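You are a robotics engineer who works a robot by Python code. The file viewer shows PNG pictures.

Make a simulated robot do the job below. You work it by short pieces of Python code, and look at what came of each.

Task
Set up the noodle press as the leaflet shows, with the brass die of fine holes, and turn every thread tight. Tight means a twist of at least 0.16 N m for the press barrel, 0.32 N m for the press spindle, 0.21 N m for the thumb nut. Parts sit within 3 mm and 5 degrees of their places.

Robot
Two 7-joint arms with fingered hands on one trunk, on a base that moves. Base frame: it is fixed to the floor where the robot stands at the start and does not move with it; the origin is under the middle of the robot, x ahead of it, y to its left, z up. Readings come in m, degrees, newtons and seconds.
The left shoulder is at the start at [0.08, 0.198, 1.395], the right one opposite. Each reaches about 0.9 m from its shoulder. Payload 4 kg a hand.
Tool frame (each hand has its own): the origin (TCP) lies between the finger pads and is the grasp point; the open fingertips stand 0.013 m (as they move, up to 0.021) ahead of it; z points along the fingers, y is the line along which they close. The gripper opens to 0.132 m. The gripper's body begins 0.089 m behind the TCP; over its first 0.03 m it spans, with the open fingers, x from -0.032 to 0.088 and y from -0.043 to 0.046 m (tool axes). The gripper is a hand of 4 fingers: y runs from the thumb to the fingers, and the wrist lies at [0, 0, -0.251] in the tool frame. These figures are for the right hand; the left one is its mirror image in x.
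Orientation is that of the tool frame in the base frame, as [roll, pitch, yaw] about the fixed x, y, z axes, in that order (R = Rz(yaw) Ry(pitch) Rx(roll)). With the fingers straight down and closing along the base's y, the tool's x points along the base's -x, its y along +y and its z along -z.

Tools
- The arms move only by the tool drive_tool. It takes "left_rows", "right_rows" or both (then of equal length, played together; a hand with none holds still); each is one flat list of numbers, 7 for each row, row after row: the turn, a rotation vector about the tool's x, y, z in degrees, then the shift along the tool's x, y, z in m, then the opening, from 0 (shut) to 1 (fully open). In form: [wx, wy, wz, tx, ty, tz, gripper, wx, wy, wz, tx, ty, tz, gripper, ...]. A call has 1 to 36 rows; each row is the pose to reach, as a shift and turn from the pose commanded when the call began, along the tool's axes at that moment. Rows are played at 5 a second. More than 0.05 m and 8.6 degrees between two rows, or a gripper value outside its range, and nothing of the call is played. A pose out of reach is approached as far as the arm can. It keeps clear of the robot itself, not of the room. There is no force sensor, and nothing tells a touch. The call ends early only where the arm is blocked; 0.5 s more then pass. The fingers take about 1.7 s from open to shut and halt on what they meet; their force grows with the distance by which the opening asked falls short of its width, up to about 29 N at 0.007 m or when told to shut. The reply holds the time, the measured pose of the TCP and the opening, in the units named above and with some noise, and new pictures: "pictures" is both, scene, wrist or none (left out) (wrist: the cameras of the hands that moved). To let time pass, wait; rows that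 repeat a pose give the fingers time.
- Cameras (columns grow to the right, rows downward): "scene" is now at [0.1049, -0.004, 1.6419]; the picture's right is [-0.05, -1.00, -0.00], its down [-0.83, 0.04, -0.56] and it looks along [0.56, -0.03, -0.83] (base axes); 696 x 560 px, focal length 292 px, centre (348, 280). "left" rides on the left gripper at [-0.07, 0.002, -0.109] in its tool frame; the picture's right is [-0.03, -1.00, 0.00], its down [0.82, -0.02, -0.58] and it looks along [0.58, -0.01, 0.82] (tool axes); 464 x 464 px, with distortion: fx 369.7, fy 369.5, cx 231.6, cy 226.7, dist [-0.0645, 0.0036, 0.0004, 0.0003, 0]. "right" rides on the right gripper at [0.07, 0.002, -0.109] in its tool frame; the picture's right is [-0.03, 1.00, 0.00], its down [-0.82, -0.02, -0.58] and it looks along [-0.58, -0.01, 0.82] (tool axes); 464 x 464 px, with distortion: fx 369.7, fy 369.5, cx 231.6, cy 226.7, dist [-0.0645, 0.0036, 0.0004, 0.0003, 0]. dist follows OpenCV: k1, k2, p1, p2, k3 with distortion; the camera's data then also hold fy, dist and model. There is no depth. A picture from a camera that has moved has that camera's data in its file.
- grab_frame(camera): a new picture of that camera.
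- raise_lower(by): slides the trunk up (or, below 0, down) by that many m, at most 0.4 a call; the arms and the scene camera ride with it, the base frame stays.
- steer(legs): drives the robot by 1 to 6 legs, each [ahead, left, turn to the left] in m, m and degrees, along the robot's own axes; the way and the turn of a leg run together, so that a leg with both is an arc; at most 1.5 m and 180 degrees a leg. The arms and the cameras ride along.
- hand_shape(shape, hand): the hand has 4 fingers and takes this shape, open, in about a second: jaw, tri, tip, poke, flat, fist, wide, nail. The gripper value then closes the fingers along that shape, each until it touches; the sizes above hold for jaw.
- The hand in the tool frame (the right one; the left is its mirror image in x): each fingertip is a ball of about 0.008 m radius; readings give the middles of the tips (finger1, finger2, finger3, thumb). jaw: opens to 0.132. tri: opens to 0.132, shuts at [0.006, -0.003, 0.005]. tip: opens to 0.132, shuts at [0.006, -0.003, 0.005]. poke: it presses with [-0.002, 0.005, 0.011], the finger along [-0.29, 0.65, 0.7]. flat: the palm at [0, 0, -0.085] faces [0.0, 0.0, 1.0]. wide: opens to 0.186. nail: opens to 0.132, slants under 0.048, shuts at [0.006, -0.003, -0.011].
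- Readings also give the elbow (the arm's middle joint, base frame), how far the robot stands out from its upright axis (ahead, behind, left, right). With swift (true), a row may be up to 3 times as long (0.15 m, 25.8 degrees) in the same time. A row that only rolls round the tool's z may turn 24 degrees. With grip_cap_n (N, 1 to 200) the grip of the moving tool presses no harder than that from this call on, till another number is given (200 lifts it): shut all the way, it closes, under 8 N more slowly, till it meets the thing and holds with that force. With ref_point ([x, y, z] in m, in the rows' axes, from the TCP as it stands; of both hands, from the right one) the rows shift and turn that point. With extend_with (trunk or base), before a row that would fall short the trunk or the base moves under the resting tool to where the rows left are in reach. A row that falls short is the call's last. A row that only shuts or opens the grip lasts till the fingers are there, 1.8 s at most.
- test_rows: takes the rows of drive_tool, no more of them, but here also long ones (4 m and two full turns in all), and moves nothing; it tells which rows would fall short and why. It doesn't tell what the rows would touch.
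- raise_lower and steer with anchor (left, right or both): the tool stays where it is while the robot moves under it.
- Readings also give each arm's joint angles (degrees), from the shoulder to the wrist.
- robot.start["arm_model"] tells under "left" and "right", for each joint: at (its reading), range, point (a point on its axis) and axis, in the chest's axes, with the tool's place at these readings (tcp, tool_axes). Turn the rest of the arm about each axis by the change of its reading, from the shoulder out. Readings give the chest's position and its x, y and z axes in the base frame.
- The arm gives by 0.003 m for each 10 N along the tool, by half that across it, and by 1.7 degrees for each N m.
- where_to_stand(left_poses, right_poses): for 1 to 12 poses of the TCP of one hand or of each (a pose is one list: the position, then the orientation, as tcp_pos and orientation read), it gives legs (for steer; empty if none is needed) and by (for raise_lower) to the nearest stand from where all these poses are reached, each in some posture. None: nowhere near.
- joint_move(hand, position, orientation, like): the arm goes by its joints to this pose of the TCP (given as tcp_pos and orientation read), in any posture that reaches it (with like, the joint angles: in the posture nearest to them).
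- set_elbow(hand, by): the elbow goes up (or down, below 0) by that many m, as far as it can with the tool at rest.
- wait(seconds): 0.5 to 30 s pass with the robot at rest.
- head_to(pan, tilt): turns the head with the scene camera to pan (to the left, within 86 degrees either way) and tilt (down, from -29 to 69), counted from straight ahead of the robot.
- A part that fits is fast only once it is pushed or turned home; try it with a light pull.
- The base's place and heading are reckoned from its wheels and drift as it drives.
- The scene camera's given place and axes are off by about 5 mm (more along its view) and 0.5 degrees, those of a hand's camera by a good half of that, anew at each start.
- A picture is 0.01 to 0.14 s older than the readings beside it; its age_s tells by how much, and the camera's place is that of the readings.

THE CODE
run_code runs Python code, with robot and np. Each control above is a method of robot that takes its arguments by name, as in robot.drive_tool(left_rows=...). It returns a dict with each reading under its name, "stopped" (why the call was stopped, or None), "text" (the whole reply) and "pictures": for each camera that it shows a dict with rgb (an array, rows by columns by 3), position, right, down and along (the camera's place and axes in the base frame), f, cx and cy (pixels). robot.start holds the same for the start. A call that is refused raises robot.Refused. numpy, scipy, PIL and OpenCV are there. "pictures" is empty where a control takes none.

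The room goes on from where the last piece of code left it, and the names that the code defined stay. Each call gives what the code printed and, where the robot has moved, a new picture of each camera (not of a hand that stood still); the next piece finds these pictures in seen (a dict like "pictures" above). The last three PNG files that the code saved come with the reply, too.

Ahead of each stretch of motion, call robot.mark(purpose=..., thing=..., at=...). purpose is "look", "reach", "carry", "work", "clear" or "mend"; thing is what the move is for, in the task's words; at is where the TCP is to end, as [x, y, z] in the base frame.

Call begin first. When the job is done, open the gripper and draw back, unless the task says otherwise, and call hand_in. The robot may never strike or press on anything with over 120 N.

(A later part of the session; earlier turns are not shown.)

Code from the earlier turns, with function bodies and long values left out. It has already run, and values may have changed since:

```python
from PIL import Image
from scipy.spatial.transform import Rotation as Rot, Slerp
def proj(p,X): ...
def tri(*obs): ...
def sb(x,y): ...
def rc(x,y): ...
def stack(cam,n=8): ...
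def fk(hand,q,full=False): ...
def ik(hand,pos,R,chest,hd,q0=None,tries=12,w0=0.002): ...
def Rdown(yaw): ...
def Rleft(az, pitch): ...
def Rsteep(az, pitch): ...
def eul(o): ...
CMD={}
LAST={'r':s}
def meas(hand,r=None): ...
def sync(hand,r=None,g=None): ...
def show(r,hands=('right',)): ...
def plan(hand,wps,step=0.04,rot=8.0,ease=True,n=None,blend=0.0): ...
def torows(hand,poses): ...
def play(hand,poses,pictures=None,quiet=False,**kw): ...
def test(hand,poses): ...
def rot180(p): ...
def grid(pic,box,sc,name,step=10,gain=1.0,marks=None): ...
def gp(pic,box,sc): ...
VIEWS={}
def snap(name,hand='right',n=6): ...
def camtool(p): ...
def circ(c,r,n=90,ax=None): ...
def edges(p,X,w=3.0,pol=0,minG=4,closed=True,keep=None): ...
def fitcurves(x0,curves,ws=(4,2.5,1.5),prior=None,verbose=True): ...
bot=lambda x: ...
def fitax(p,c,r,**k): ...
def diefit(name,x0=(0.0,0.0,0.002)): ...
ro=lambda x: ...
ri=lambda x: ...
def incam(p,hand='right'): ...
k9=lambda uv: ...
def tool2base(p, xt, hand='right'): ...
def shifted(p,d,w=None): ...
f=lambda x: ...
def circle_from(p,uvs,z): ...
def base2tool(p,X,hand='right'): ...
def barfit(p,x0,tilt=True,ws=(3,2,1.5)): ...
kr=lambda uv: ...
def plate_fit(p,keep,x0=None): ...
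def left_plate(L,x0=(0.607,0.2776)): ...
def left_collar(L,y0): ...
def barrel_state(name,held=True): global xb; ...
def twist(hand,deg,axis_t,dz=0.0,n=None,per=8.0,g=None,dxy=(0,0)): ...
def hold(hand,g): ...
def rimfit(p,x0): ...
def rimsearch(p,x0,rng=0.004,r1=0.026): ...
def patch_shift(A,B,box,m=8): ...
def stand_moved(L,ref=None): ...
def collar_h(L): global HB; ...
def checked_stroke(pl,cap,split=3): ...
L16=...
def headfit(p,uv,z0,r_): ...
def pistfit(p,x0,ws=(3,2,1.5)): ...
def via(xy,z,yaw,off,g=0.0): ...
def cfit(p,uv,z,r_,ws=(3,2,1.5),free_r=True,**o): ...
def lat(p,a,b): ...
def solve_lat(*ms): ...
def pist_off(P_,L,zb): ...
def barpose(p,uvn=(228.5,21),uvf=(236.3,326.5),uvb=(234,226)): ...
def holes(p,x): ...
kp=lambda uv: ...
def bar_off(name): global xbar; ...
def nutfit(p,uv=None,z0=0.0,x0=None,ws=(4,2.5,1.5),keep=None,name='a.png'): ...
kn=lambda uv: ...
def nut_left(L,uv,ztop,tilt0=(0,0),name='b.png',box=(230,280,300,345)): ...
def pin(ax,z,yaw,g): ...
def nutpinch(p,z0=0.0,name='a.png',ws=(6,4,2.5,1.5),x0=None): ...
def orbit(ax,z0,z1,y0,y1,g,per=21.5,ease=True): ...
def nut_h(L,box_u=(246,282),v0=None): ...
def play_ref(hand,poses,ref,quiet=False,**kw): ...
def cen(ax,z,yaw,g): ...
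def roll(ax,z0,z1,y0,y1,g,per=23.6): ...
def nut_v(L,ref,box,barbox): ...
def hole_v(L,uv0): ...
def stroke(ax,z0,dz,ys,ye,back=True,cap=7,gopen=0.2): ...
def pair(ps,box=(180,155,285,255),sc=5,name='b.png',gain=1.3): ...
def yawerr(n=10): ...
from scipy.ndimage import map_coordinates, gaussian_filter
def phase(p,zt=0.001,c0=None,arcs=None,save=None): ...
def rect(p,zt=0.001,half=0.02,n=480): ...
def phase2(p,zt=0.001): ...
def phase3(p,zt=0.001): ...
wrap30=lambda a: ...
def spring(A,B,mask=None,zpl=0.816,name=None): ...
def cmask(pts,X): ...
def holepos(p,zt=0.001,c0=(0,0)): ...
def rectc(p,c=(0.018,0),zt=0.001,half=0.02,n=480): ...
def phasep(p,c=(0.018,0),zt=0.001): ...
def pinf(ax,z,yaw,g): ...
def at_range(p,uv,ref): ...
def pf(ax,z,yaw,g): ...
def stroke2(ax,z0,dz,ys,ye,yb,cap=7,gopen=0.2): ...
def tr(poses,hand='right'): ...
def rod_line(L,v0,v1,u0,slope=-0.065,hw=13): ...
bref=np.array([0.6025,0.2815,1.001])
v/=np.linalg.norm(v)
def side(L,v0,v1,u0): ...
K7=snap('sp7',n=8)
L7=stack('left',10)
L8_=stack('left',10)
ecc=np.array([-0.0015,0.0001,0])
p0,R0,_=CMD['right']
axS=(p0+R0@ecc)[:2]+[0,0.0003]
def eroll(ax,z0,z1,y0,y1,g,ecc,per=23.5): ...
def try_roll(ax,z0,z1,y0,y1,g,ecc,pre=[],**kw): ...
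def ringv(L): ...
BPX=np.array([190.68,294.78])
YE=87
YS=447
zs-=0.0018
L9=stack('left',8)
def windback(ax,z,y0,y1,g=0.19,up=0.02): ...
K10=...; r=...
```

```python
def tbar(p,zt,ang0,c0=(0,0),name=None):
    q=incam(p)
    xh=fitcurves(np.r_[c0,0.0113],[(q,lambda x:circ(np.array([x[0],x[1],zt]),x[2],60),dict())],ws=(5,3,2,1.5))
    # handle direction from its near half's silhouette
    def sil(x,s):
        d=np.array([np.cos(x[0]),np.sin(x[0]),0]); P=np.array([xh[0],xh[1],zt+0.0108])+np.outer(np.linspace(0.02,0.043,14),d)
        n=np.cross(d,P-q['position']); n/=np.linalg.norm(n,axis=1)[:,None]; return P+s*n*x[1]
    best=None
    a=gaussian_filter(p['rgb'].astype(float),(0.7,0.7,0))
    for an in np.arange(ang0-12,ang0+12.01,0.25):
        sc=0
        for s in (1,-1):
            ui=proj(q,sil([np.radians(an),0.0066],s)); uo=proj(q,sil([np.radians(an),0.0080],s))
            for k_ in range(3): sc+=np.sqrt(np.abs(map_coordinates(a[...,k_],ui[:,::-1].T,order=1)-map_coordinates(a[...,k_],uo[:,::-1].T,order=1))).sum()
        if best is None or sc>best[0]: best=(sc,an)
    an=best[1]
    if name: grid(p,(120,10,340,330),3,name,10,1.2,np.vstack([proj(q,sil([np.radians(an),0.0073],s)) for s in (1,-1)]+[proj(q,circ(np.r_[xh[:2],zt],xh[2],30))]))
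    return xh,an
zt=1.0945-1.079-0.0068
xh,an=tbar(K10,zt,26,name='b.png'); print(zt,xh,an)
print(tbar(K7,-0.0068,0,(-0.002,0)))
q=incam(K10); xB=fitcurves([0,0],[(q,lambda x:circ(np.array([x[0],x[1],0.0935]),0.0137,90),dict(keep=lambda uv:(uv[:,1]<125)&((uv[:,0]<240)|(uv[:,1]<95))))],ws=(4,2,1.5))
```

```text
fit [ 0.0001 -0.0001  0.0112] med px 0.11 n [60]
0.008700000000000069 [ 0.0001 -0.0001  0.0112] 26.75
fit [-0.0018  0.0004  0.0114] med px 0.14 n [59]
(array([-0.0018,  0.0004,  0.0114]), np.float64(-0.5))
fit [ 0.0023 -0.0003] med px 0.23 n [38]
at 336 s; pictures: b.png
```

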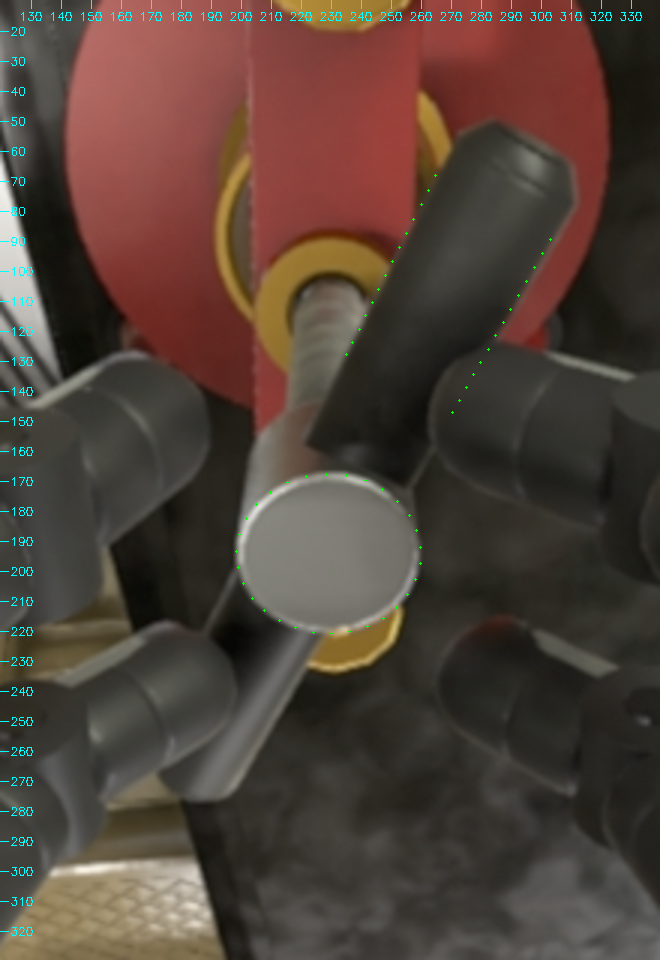

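```python
zg=1.0783; Z0=np.zeros(3); ecc=np.array([0.0,0.0002,0])
robot.mark(purpose='mend',thing='press spindle (regrip after it was dragged back)',at=[float(axS[0]),float(axS[1]),zg])
zt_=CMD['right'][0][2]
ps=[cen(axS,zt_,428,0.19),cen(axS,zt_-0.007,420.3,0.19),cen(axS,zg,420.3,0.17),cen(axS,zg,420.3,0.0)]
r=play('right',ps,grip_cap_n=20)
K11=snap('sp12',n=4); xh,an=tbar(K11,-0.0068,0); print(an,np.round(r['right_fingertips'],4).tolist())
if np.linalg.norm(xh[:2])<0.002 and abs(an)<4:
    ecc=np.array([xh[0]*0.8,xh[1]*0.5,0]); axS=(CMD['right'][0]+CMD['right'][1]@ecc)[:2]
    robot.mark(purpose='work',thing='press spindle (screw down)',at=[float(axS[0]),float(axS[1]),1.0732])
    pre=[(CMD['right'][0]+[0,0,-0.0017],CMD['right'][1],0.0)]
    zs=1.0734
    r=try_roll(axS,zg-0.0017,zs,420.3,YE,0.0,ecc,pre=pre)
    L9=stack('left',8); print('ring phase mm',ringv(L9),stand_moved(L9,L16),np.round(r['right_fingertips'],4).tolist())
    grid(L9,(130,255,250,440),6,'a.png',10,1.6)
```

```text
t 338.9 stopped None
  right [0.6002, 0.282, 1.0728] [-179.9, 0.5, 60.7] w 0.0081 q [-36.3, 6.5, 80.9, 19.6, 128.5, 136.8, -144.1]
  err mm [-2.2627  0.2523 -5.5   ] deg [-0.39  0.33  0.4 ]
fit [-0.0028  0.0008  0.0119] med px 0.6 n [16]
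0.5 [[0.0182, 0.0103, 0.0024], [-0.0175, 0.0091, 0.0046], [-0.0182, -0.008, 0.003], [0.0177, -0.0083, 0.0045]]
at 339 s; pictures: scene, right
```

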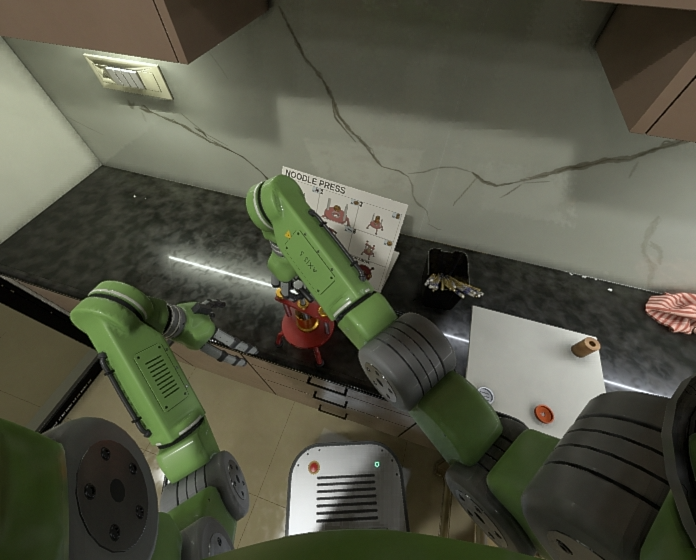

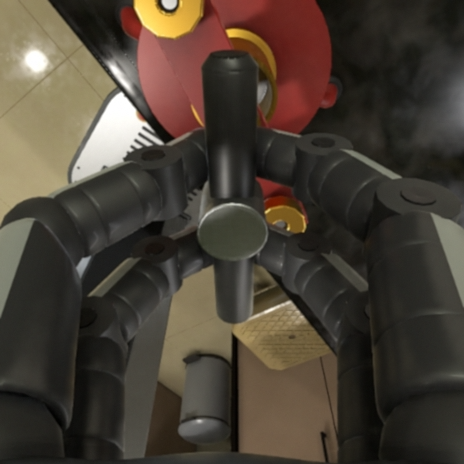

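```python
L9=stack('left',8); print('ring phase mm',ringv(L9),stand_moved(L9,L16))
ims=[]
for p in (L7,L9):
    grid(p,(130,255,250,440),5,'a.png',10,1.6); ims.append(np.array(Image.open('a.png')))
Image.fromarray(np.hstack(ims)).save('a.png')
Image.fromarray(L9['rgb']).resize((928,928),Image.BICUBIC).save('b.png')
print(LAST['r']['text'])
```

```text
feet shift px [-0.97  0.3 ] [-0.65  0.22] match 0.98
ring phase mm 2.4809245766195582 0.97111833
time_s: 338.9
left_tcp_pos: [0.4659, 0.3956, 1.0304]
left_orientation: [-179.9, -25.2, -30.0]
left_gripper_width: 0.1318
left_shape: jaw
left_fingertips: [[-0.0185, 0.0737, 0.0051], [0.0184, 0.0746, 0.0055], [0.0179, -0.0742, 0.005], [-0.0185, -0.074, 0.0047]]
left_joint angles: [29.0, -26.2, 43.9, 108.3, 133.2, 165.0, -50.8]
left_elbow: [0.1993, 0.2369, 1.1096]
right_tcp_pos: [0.6002, 0.282, 1.0728]
right_orientation: [-179.9, 0.5, 60.7]
right_gripper_width: 0.0081
right_shape: tri
right_fingertips: [[0.0182, 0.0103, 0.0024], [-0.0175, 0.0091, 0.0046], [-0.0182, -0.008, 0.003], [0.0177, -0.0083, 0.0045]]
right_joint angles: [-36.3, 6.5, 80.9, 19.6, 128.5, 136.8, -144.1]
right_elbow: [0.4419, 0.0221, 1.2705]
right joints allow a turn about the tool's z of: [330.0, -30.0]
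trunk travel left (down, up): [-0.821, 0.019]
robot x, y, heading: [0.1954, 0.0149, 21.7]
stands out: [0.56, 0.275, 0.389, 0.29]
chest position: [0.1974, 0.0198, 1.4098]
chest axes: [[0.9275, 0.3737, -0.0033], [-0.3737, 0.9275, -0.0018], [0.0023, 0.0029, 1.0]]
head pan, tilt: [-2.6, 55.8]
at 339 s; pictures: a.png, b.png
```

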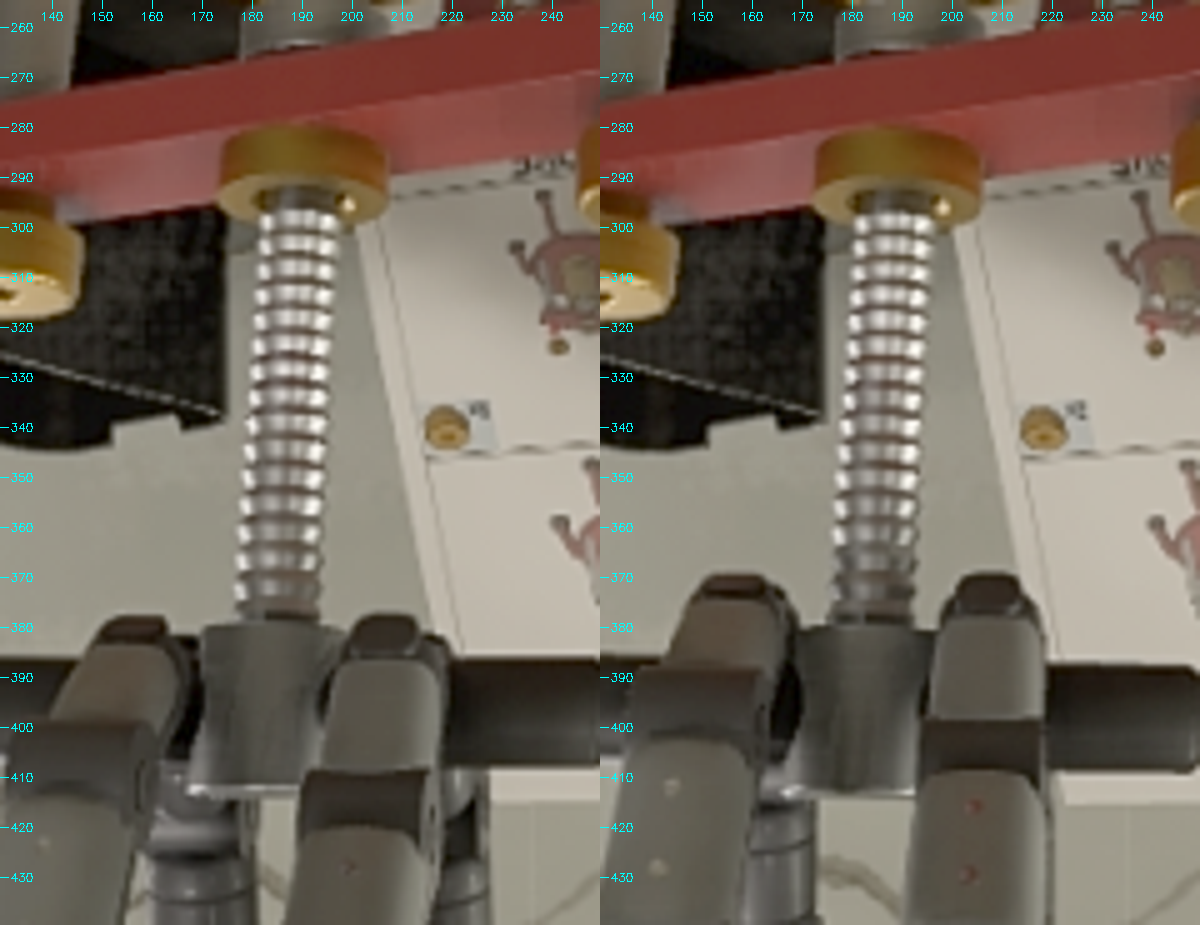

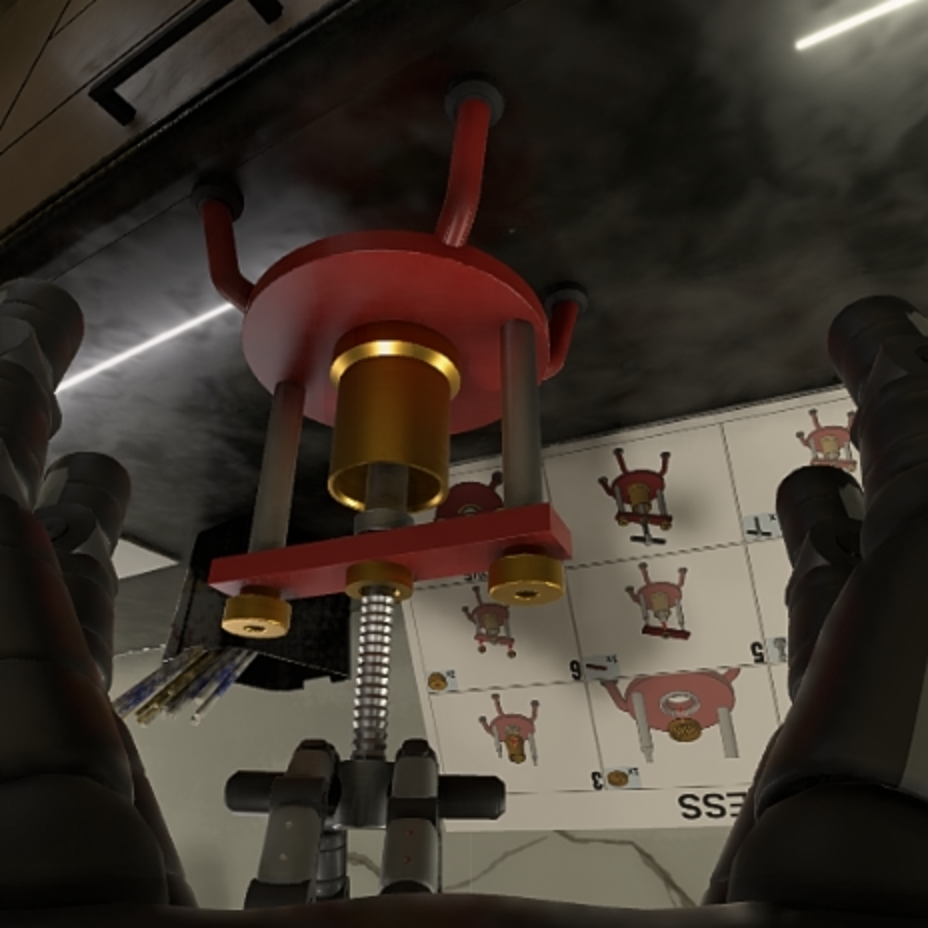

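```python
zg=1.0803; GL=0.105
robot.mark(purpose='mend',thing='press spindle (ease the grip)',at=[float(axS[0]),float(axS[1]),zg])
r=play('right',[cen(axS,1.0783,420.3,0.15),cen(axS,zg,420.3,0.15),cen(axS,zg,420.3,GL)],grip_cap_n=8)
K11=snap('sp13',n=4); xh,an=tbar(K11,-0.005,0); print(an,np.round(r['right_fingertips'],4).tolist())
L9=stack('left',8); print('ring phase mm',ringv(L9),stand_moved(L9,L16))
grid(L9,(130,255,250,440),5,'a.png',10,1.6)
```

```text
t 340.8 stopped None
  right [0.6026, 0.2812, 1.0819] [-179.8, -0.2, 60.2] w 0.019 q [-36.2, 7.1, 81.6, 19.3, 127.9, 137.5, -144.2]
  err mm [ 0.1373 -0.5477  1.6   ] deg [ 0.27  0.07 -0.1 ]
fit [-0.0007 -0.0005  0.0112] med px 0.21 n [59]
-0.25 [[0.0181, 0.0133, 0.0031], [-0.0184, 0.0124, 0.0034], [-0.0181, -0.0145, 0.0039], [0.0182, -0.0142, 0.0031]]
   feet shift px [-0.61 -0.2 ] [-0.24  0.15] match 0.97
ring phase mm 2.480456473526547 0.60560083
at 341 s; pictures: scene, right, a.png
```

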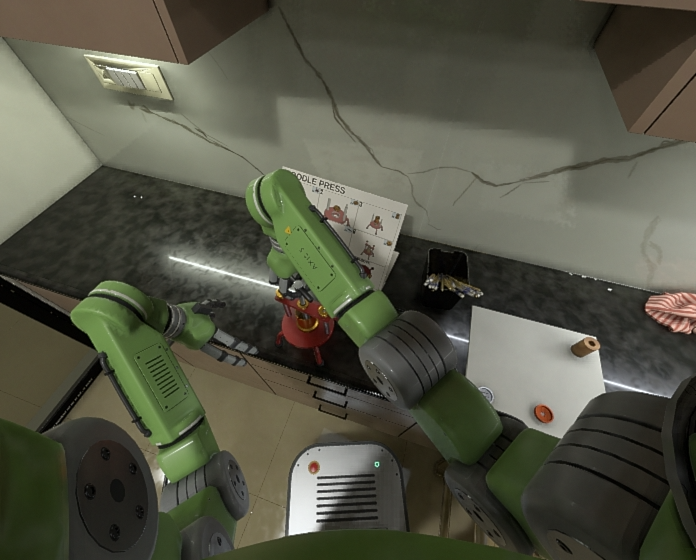

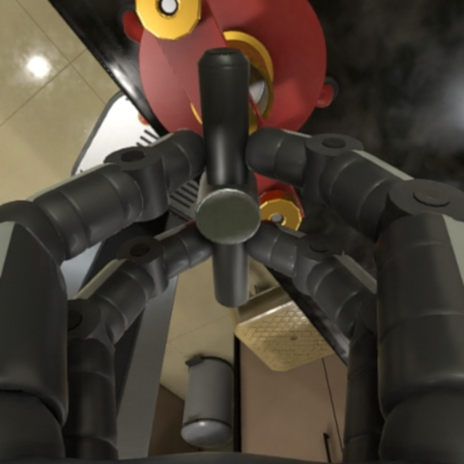

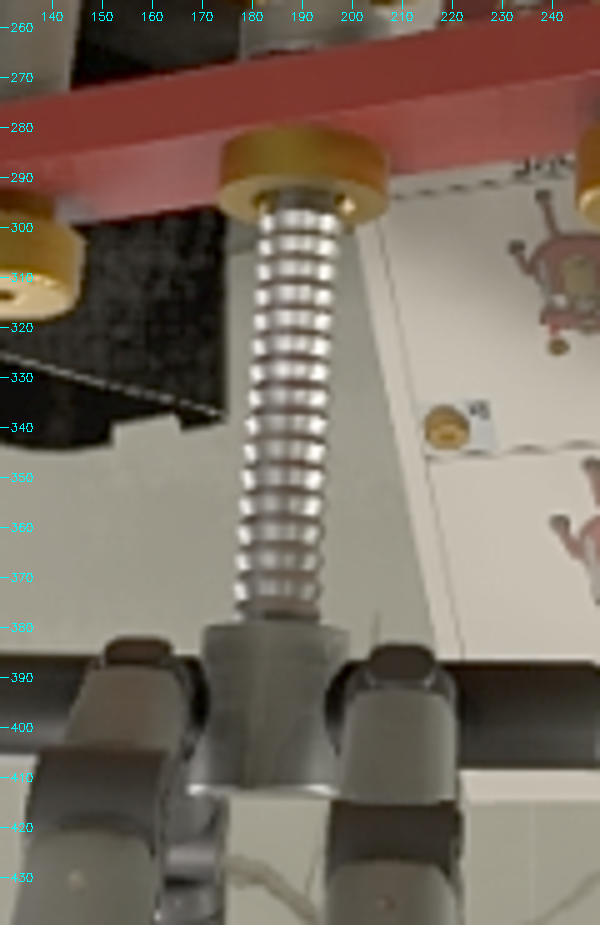

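```python
ecc=np.array([-0.0003,0.0,0]); zs=zg-0.0033
robot.mark(purpose='work',thing='press spindle (screw down)',at=[float(axS[0]),float(axS[1]),zs])
r=try_roll(axS,zg,zs,420.3,YE,GL,ecc)
K12=snap('sp14',n=4); xh,an=tbar(K12,-0.005,0); print(an,np.round(r['right_fingertips'],4).tolist())
L9=stack('left',8); print('ring phase mm',ringv(L9),stand_moved(L9,L16))
grid(L9,(130,255,250,440),5,'a.png',10,1.6)
```

```text
t 344.2 stopped None
  right [0.602, 0.2817, 1.079] [-179.8, -0.1, 87.1] w 0.019 q [-36.2, 11.2, 60.5, 44.9, 111.1, 158.4, 172.0]
  err mm [-0.4784 -0.3472  2.    ] deg [0.11 0.19 0.1 ]
per 23.5
fit [-0.0001 -0.0002  0.0112] med px 0.18 n [60]
-3.0 [[0.018, 0.0116, 0.0032], [-0.018, 0.015, 0.0034], [-0.0181, -0.0125, 0.0032], [0.0181, -0.0158, 0.0038]]
   feet shift px [-0.47  0.03] [-0.17 -0.29] match 0.97
ring phase mm 3.032398854631033 0.4738896
at 344 s; pictures: scene, right, a.png
```

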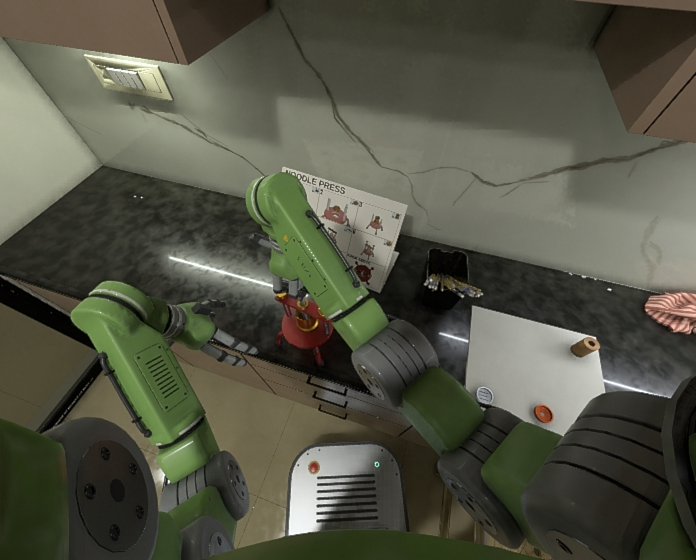

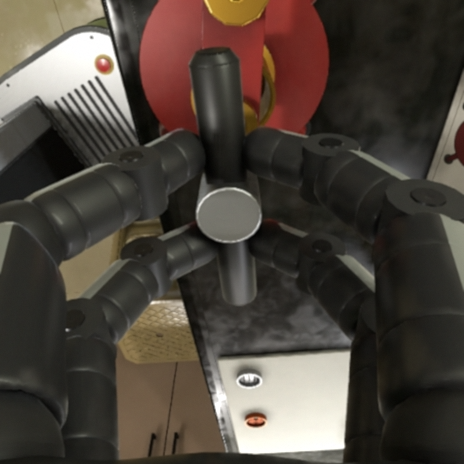

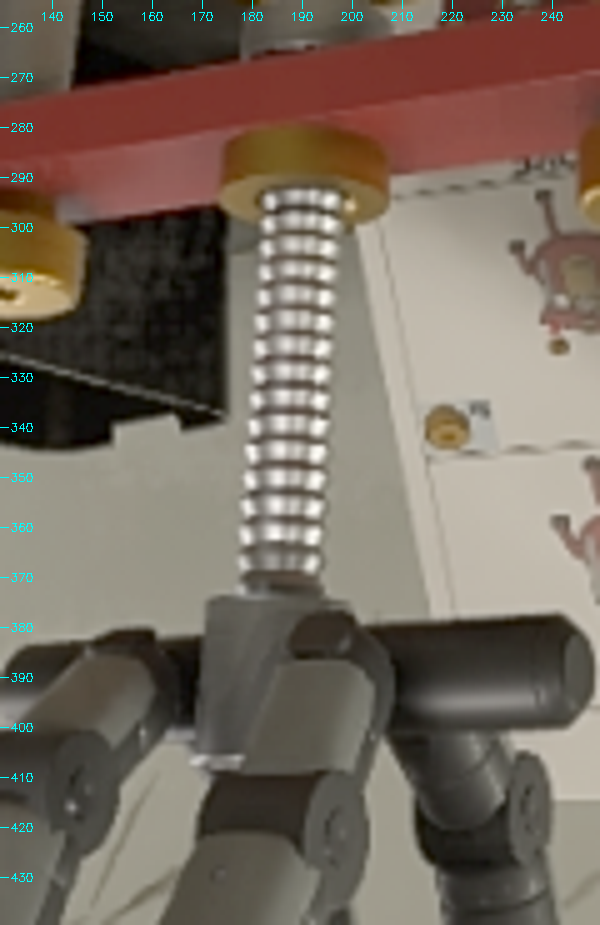

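```python
def windback(ax,z,y0,y1,g=0.19,up=0.028):
    robot.mark(purpose='work',thing='press spindle (wind back for next turn)',at=[float(ax[0]),float(ax[1]),float(z)])
    ps=[cen(ax,z+0.001,y0+1,g),cen(ax,z+up*0.55,y0+2,g),cen(ax,z+up*0.95,y0+3,g),cen(ax,z+up,y0+9,g)]+roll(ax,z+up,z+up,y0+9,y1,g,per=23.9)
    t_=tr(ps)
    if 'every row is in reach' not in t_: print(t_); return None
    return play('right',ps)
YS=446
r=windback(axS,zs,YE,YS)
K13=snap('sp15',n=4); xh,an=tbar(K13,0.023,-3,name='b.png'); print(an)
L10=stack('left',8); print('ring phase mm',ringv(L10),stand_moved(L10,L16))
grid(L10,(130,255,250,440),5,'a.png',10,1.6)
```

```text
t 349.1 stopped None
  right [0.6014, 0.2814, 1.1039] [-179.8, -0.1, 86.0] w 0.025 q [-36.1, 9.6, 89.2, 7.8, 129.6, 135.4, -168.4]
  err mm [-1.0627 -0.3477 -1.1   ] deg [0.11 0.19 0.  ]
fit [-0.0004  0.0004  0.0114] med px 0.19 n [59]
-4.5
   feet shift px [-0.58 -0.13] [-0.22 -0.03] match 0.98
ring phase mm 3.054281995357872 0.58416224
at 349 s; pictures: scene, right, b.png, a.png
```

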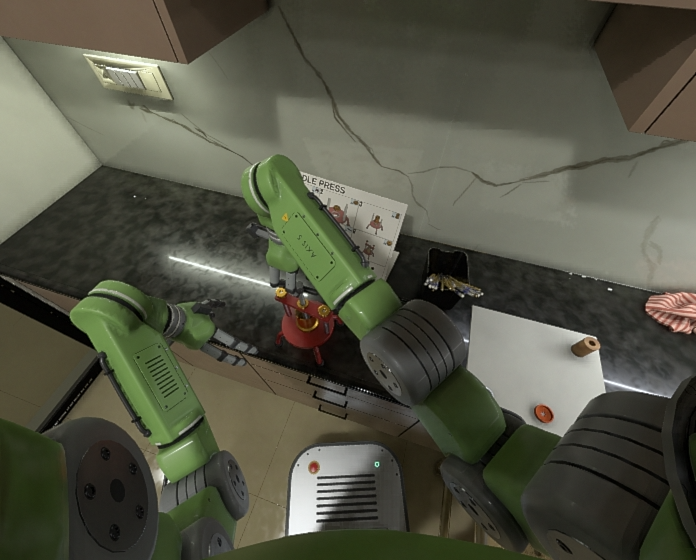

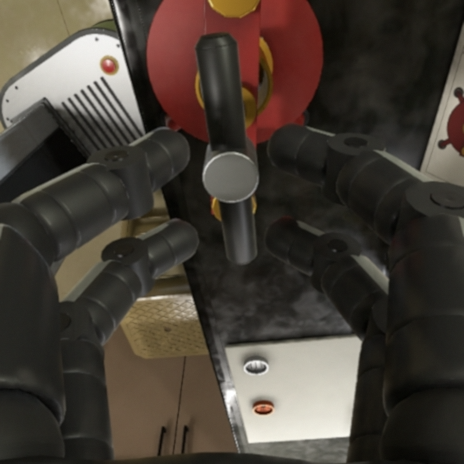

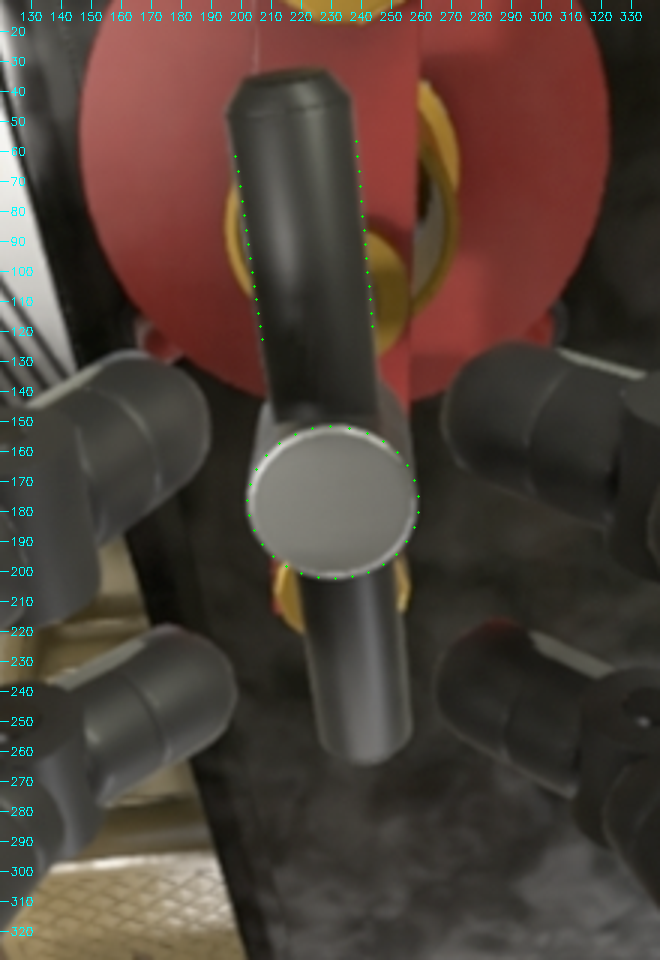

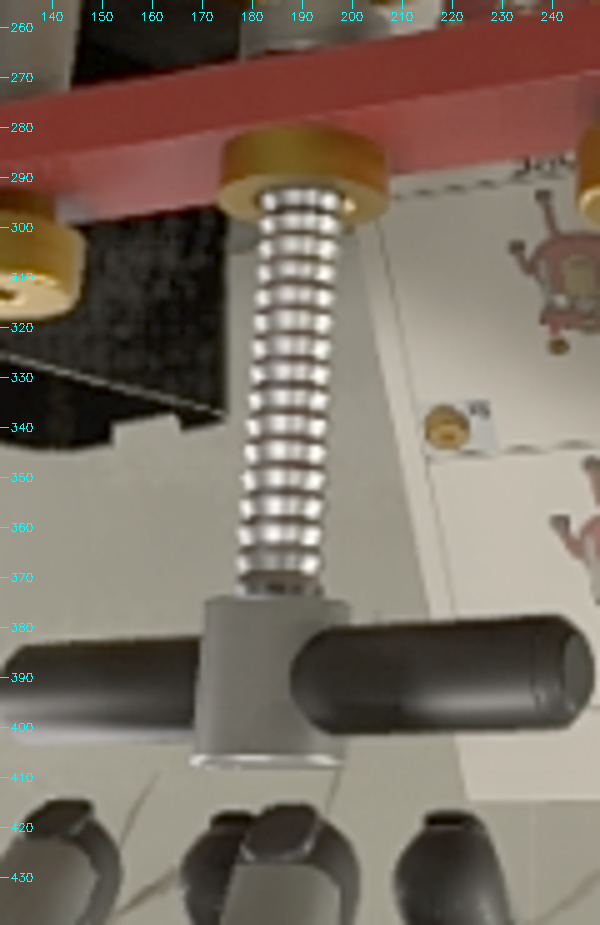

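```python
def sstroke(z,ys,ye):
    z1=z-0.004*(ys-ye)/360; zt_=CMD['right'][0][2]
    robot.mark(purpose='work',thing='press spindle (screw down)',at=[float(axS[0]),float(axS[1]),float(z1)])
    pre=[cen(axS,zt_+(z-zt_)*0.4,ys,0.19),cen(axS,zt_+(z-zt_)*0.85,ys,0.17),cen(axS,z,ys,0.14),cen(axS,z,ys,GL)]
    r=play('right',pre+roll(axS,z,z1,ys,ye,GL,per=23.9),grip_cap_n=8)
    K=snap('sp16',n=4); xh,an=tbar(K,-0.005,-3); L=stack('left',8); sm=stand_moved(L,L16)
    print('bar angle',an,'ring',round(ringv(L),2),np.round(r['right_fingertips'],4).tolist())
    return z1,an,sm,L,r
YE=88; ok=True; ims=[]
for k in range(2):
    zs,an,sm,L9,r=sstroke(zs,YS,YE)
    grid(L9,(130,255,250,440),4,'a.png',10,1.6); ims.append(np.array(Image.open('a.png')))
    if r['stopped'] or abs(an)>8 or sm>1.6: break
    r=windback(axS,zs,YE,YS)
    if r is None or r['stopped']: break
    K13=snap('sp15',n=4); xh,an=tbar(K13,0.023,-3); print('bar angle at top',an)
    L10=stack('left',8); grid(L10,(130,255,250,440),4,'a.png',10,1.6); ims.append(np.array(Image.open('a.png')))
    if abs(an+4.5)>5 or np.linalg.norm(xh[:2])>0.003: break
Image.fromarray(np.hstack(ims)).save('a.png'); print(zs)
```

```text
t 354.4 stopped None
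  right [0.6016, 0.2825, 1.0728] [179.9, -0.1, 88.2] w 0.0162 q [-36.4, 11.5, 58.4, 47.2, 109.8, 159.4, 170.1]
  err mm [-0.8627  0.7523 -0.2222] deg [ 0.1 -0.1  0.2]
fit [-0.0026 -0.0003  0.0115] med px 0.15 n [60]
   feet shift px [-0.52 -0.12] [-0.19  0.01] match 0.98
bar angle -4.75 ring 2.96 [[0.0177, 0.0111, 0.0037], [-0.0172, 0.0141, 0.0037], [-0.0179, -0.0129, 0.0038], [0.0186, -0.0152, 0.004]]
t 359.3 stopped None
  right [0.6013, 0.2821, 1.1014] [180.0, -0.1, 85.9] w 0.0261 q [-36.4, 10.7, 92.5, 1.3, 132.1, 131.3, -165.5]
  err mm [-1.1627  0.3523  0.3778] deg [ 0.1  -0.01 -0.1 ]
fit [-0.0002  0.0009  0.0113] med px 0.18 n [60]
bar angle at top -7.25
t 363.9 stopped None
  right [0.6036, 0.2823, 1.0687] [-179.9, 0.2, 88.1] w 0.0195 q [-36.3, 12.3, 56.7, 48.7, 107.3, 162.4, 167.5]
  err mm [ 1.1373  0.5523 -0.3444] deg [-0.2   0.11  0.1 ]
fit [-0.0018 -0.0004  0.0114] med px 0.12 n [60]
   feet shift px [-0.46 -0.14] [-0.12 -0.15] match 0.98
bar angle -5.5 ring 2.97 [[0.0176, 0.011, 0.0032], [-0.0184, 0.0152, 0.0038], [-0.0183, -0.0115, 0.0033], [0.0176, -0.0158, 0.0036]]
t 368.2 stopped None
  right [0.6013, 0.2811, 1.095] [-180.0, 0.1, 86.3] w 0.0254 q [-36.4, 10.9, 92.1, 1.1, 132.2, 131.2, -165.7]
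  err mm [-1.1627 -0.6477 -2.0444] deg [-0.1   0.01  0.3 ]
fit [-0.0016  0.0008  0.0114] med px 0.19 n [60]
bar angle at top -8.0
1.0690444444444442
at 368 s; pictures: scene, right, a.png
```

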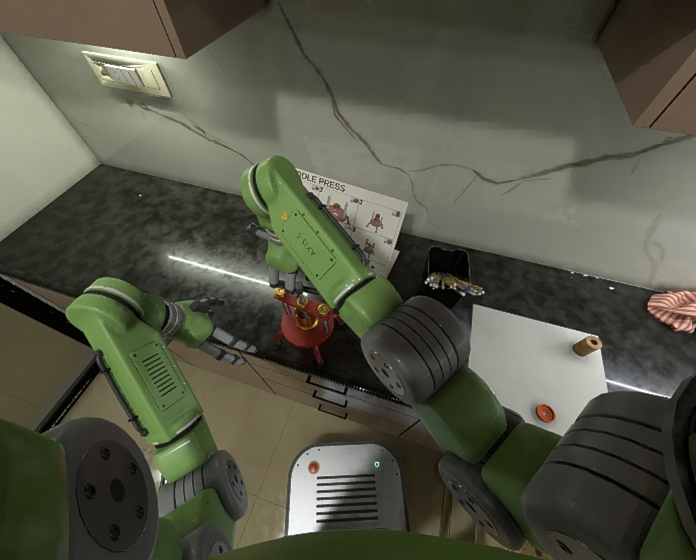

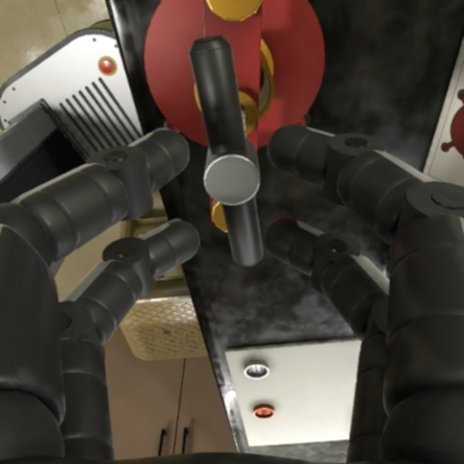

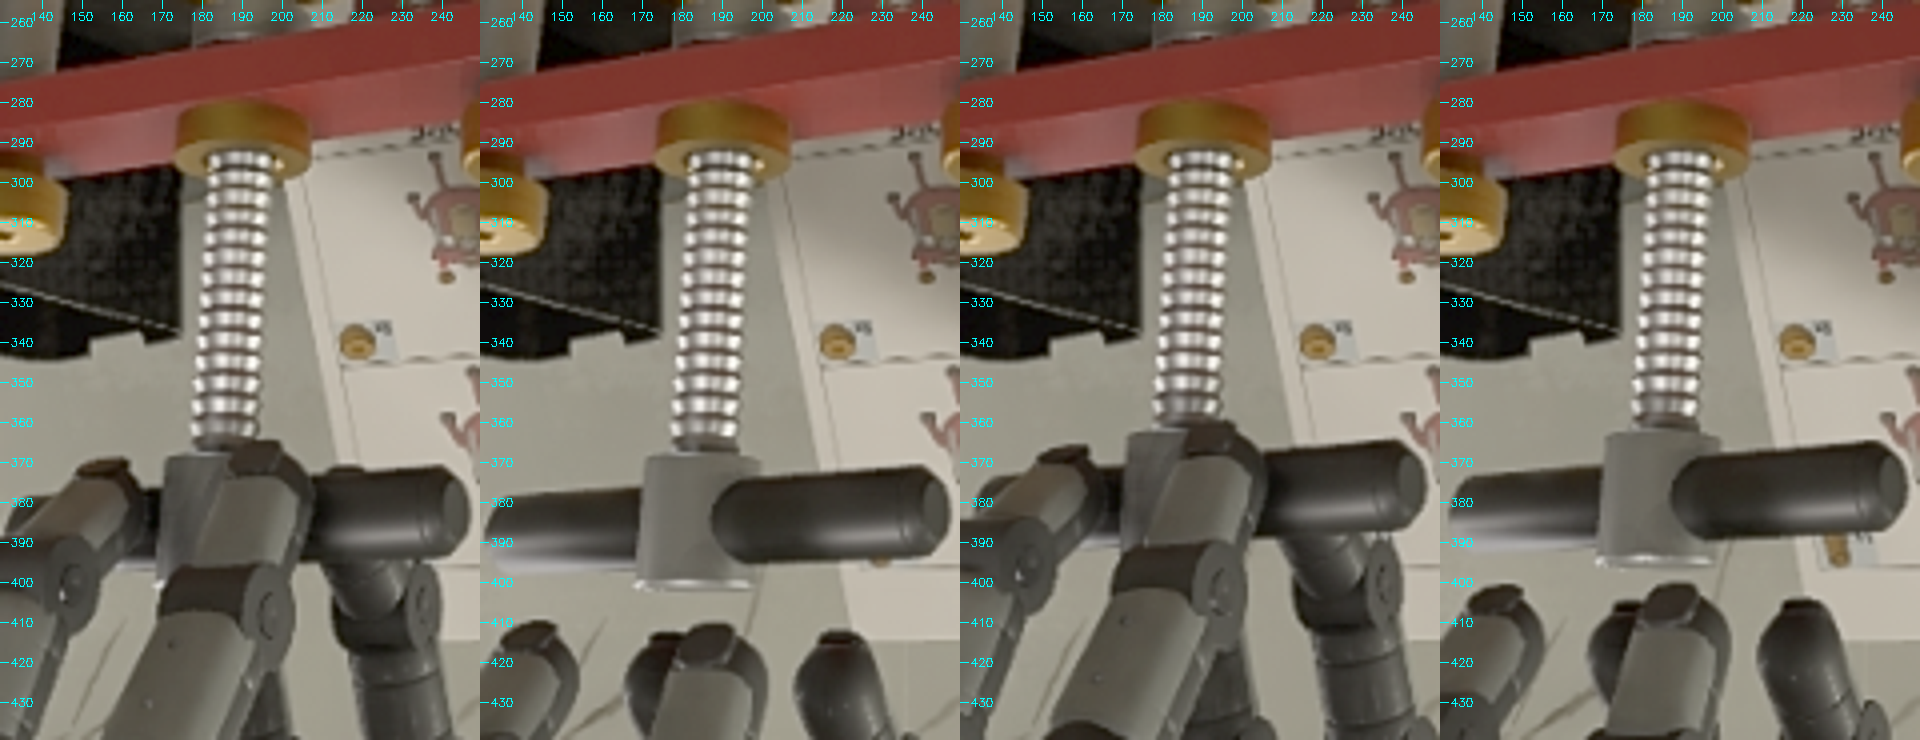

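```python
grid(L10,(165,235,220,305),14,'a.png',5,1.8)
print(list(VIEWS.keys()))
cb=at_range(L10,(190.2,295.0),bref); print(cb)
for z in (0.970,0.974,0.977,0.980): print(z,proj(L10,np.r_[cb[:2]-v*0.012,z+0.0014]).round(1),proj(L10,np.r_[cb[:2],z+0.0014]).round(1))
grid(VIEWS['sp6'],(215,40,295,130),9,'b.png',10,1.5)
```

```text
['R1', 'R2', 'R3', 'R4', 'R5', 'R6', 'R7', 'R8', 'R9', 'R10', 'R11', 'R12', 'R13', 'R14', 'B1', 'B2', 'B3', 'B4', 'B5', 'B6', 'B7', 'B8', 'B9', 'B10', 'Bs0', 'Bs1', 'B11', 'B12', 'P1', 'P2', 'P3', 'P4', 'P5', 'P6', 'P7', 'P8', 'P9', 'P10', 'X1', 'X2', 'X3', 'X4', 'X5', 'X6', 'X7', 'X8', 'N1', 'N2', 'N3', 'N4', 'N5', 'N6', 'N7', 'N8', 'N9', 'N10', 'N11', 'N12', 'nB3', 'nB4', 'nB5', 'nB6', 'nB7_0', 'nB7_1', 'nB7_2', 'nB7a', 'nB7b', 'nB8', 'nB9_0', 'nB9_1', 'nB9_2', 'nB9_3', 'nB9_4', 'nB9_5', 'nB10', 'nA1', 'nA2', 'nA3', 'nA4', 'nA5', 'nA6', 'nA7', 'nA8', 'nA9', 'nA10', 'nA11', 'nA12_0', 'nA12_1', 'nA13', 'nA14', 'nA15', 'nA16', 'nA17', 'nA18', 'nA19', 'nA20', 'sp1', 'sp2', 'sp3', 'sp4', 'sp5', 'sp6', 'sp7', 'sp8', 'sp9', 'sp10', 'sp11', 'sp12', 'sp13', 'sp14', 'sp15', 'sp16']
[0.6019 0.2807 1.0027]
0.97 [192.9 253.2] [192.6 259.3]
0.974 [192.6 257.7] [192.3 263.7]
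0.977 [192.4 261.1] [192.1 267. ]
0.98 [192.2 264.5] [191.8 270.3]
at 368 s; pictures: a.png, b.png
```

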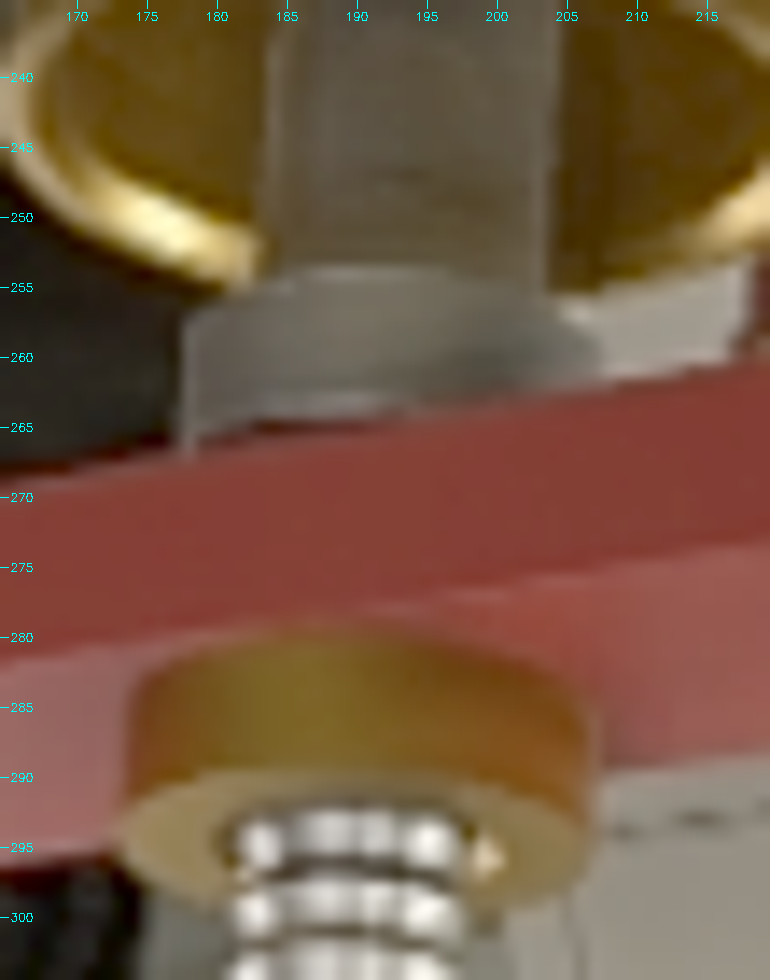

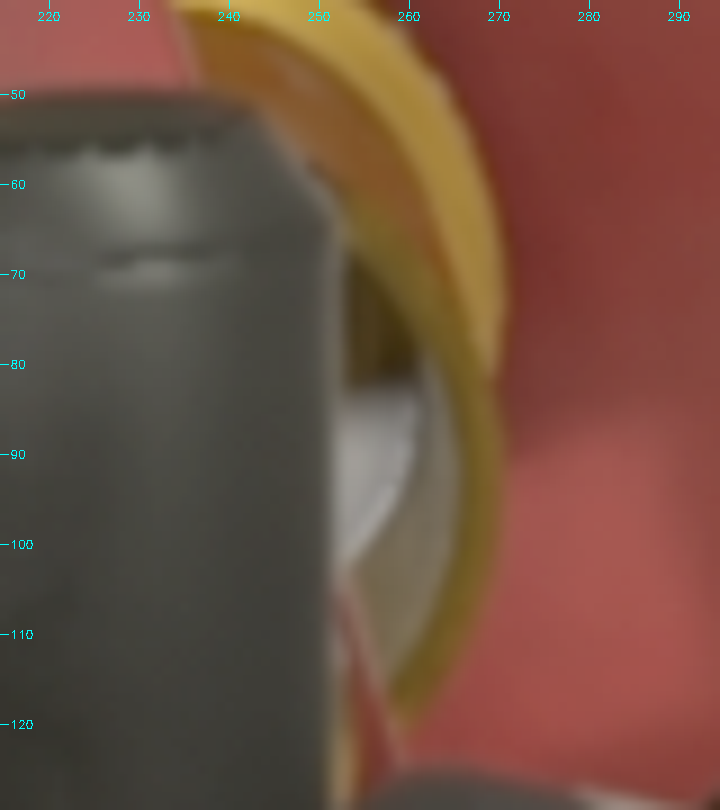

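```python
zs=1.0703; yaw=YS+3; zt_=CMD['right'][0][2]
robot.mark(purpose='work',thing='press spindle (screw down onto the piston)',at=[float(axS[0]),float(axS[1]),float(zs-0.0024)])
pre=[cen(axS,zt_+(zs-zt_)*0.4,yaw,0.19),cen(axS,zt_+(zs-zt_)*0.85,yaw,0.17),cen(axS,zs,yaw,0.14),cen(axS,zs,yaw,GL)]
print(tr(pre).split('\n')[0])
an=-5
for d in (119,47,35,35,35,35,35):
    z1=zs-0.004*d/360
    r=play('right',pre+roll(axS,zs,z1,yaw,yaw-d,GL,per=23.9),grip_cap_n=8,quiet=True); pre=[]; yaw-=d; zs=z1
    p,R=meas('right',r); e1=Rot.from_matrix(R@CMD['right'][1].T).as_rotvec(degrees=True)[2]
    K=snap('sp17',n=4); L=stack('left',6); sm=stand_moved(L,L16)
    tp=np.array(r['right_fingertips']); skew=np.degrees(np.arctan2((tp[0,1]+tp[3,1]-tp[1,1]-tp[2,1])/2,0.036))
    xh,an=tbar(K,-0.005,float(np.clip(skew*1.6,-40,-5)),name='b.png')
    print('yaw',yaw,'err %.2f'%e1,'dz %.1f'%((p-CMD['right'][0])[2]*1000),'bar',an,'skew %.1f'%skew,'ring',round(ringv(L),2),tp.round(4).tolist())
    if r['stopped'] or an<-9 or skew<-9 or sm>1.6 or e1>0.6: break
grid(L,(130,255,250,440),5,'a.png',10,1.6)
```

```text
every row is in reach
   feet shift px [-1.01  0.38] [-0.74  0.43] match 0.98
fit [-0.002  -0.0002  0.011 ] med px 0.37 n [58]
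yaw 330 err -0.20 dz -2.4 bar -2.7292685441640288 skew -3.9 ring 1.74 [[0.0179, 0.0124, 0.0034], [-0.0179, 0.0143, 0.0046], [-0.0179, -0.0124, 0.0032], [0.0178, -0.0154, 0.0047]]
   feet shift px [-0.08  0.03] [0.09 0.56] match 0.97
fit [-0.0018 -0.0002  0.0114] med px 0.23 n [59]
yaw 283 err -0.00 dz -2.3 bar -5.118877481236574 skew -4.6 ring 1.26 [[0.0179, 0.0124, 0.0034], [-0.0179, 0.0143, 0.0046], [-0.0176, -0.0115, 0.0041], [0.0178, -0.0154, 0.0047]]
   feet shift px [-0.64  0.97] [-0.03  0.3 ] match 0.97
fit [-0.0019 -0.0002  0.0113] med px 0.14 n [58]
yaw 248 err 0.10 dz -2.1 bar -5.618877481236574 skew -4.6 ring 0.82 [[0.0179, 0.0124, 0.0034], [-0.0179, 0.0143, 0.0046], [-0.0176, -0.0115, 0.0041], [0.0178, -0.0154, 0.0047]]
   feet shift px [-0.9   0.15] [-0.49  0.26] match 0.97
fit [-0.0018 -0.0004  0.0114] med px 0.29 n [59]
yaw 213 err 0.10 dz -2.1 bar -2.7586051209747353 skew -5.5 ring 0.24 [[0.0177, 0.0113, 0.0034], [-0.0179, 0.0143, 0.0046], [-0.0176, -0.0115, 0.0041], [0.0178, -0.0154, 0.0047]]
   feet shift px [-0.84  0.88] [-0.26  0.49] match 0.98
fit [-0.0021 -0.0004  0.0115] med px 0.12 n [58]
yaw 178 err -0.20 dz -3.4 bar -4.758605120974735 skew -5.5 ring 0.03 [[0.0177, 0.0113, 0.0034], [-0.0179, 0.0143, 0.0046], [-0.0176, -0.0115, 0.0041], [0.0178, -0.0154, 0.0047]]
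   feet shift px [-0.9   1.05] [-0.38  0.35] match 0.97
fit [-0.0024 -0.0003  0.0115] med px 0.1 n [60]
yaw 143 err 0.10 dz -3.3 bar -8.758605120974735 skew -5.5 ring 3.59 [[0.0177, 0.0113, 0.0034], [-0.0179, 0.0143, 0.0046], [-0.0176, -0.0115, 0.0041], [0.0178, -0.0154, 0.0047]]
   feet shift px [-0.31 -0.13] [-0.08  0.01] match 0.98
fit [-0.0024 -0.0001  0.0115] med px 0.19 n [60]
yaw 108 err -0.20 dz -3.4 bar -4.508605120974735 skew -5.5 ring 3.3 [[0.0177, 0.0113, 0.0034], [-0.0179, 0.0143, 0.0046], [-0.0176, -0.0115, 0.0041], [0.0178, -0.0154, 0.0047]]
at 376 s; pictures: scene, right, b.png, a.png
```

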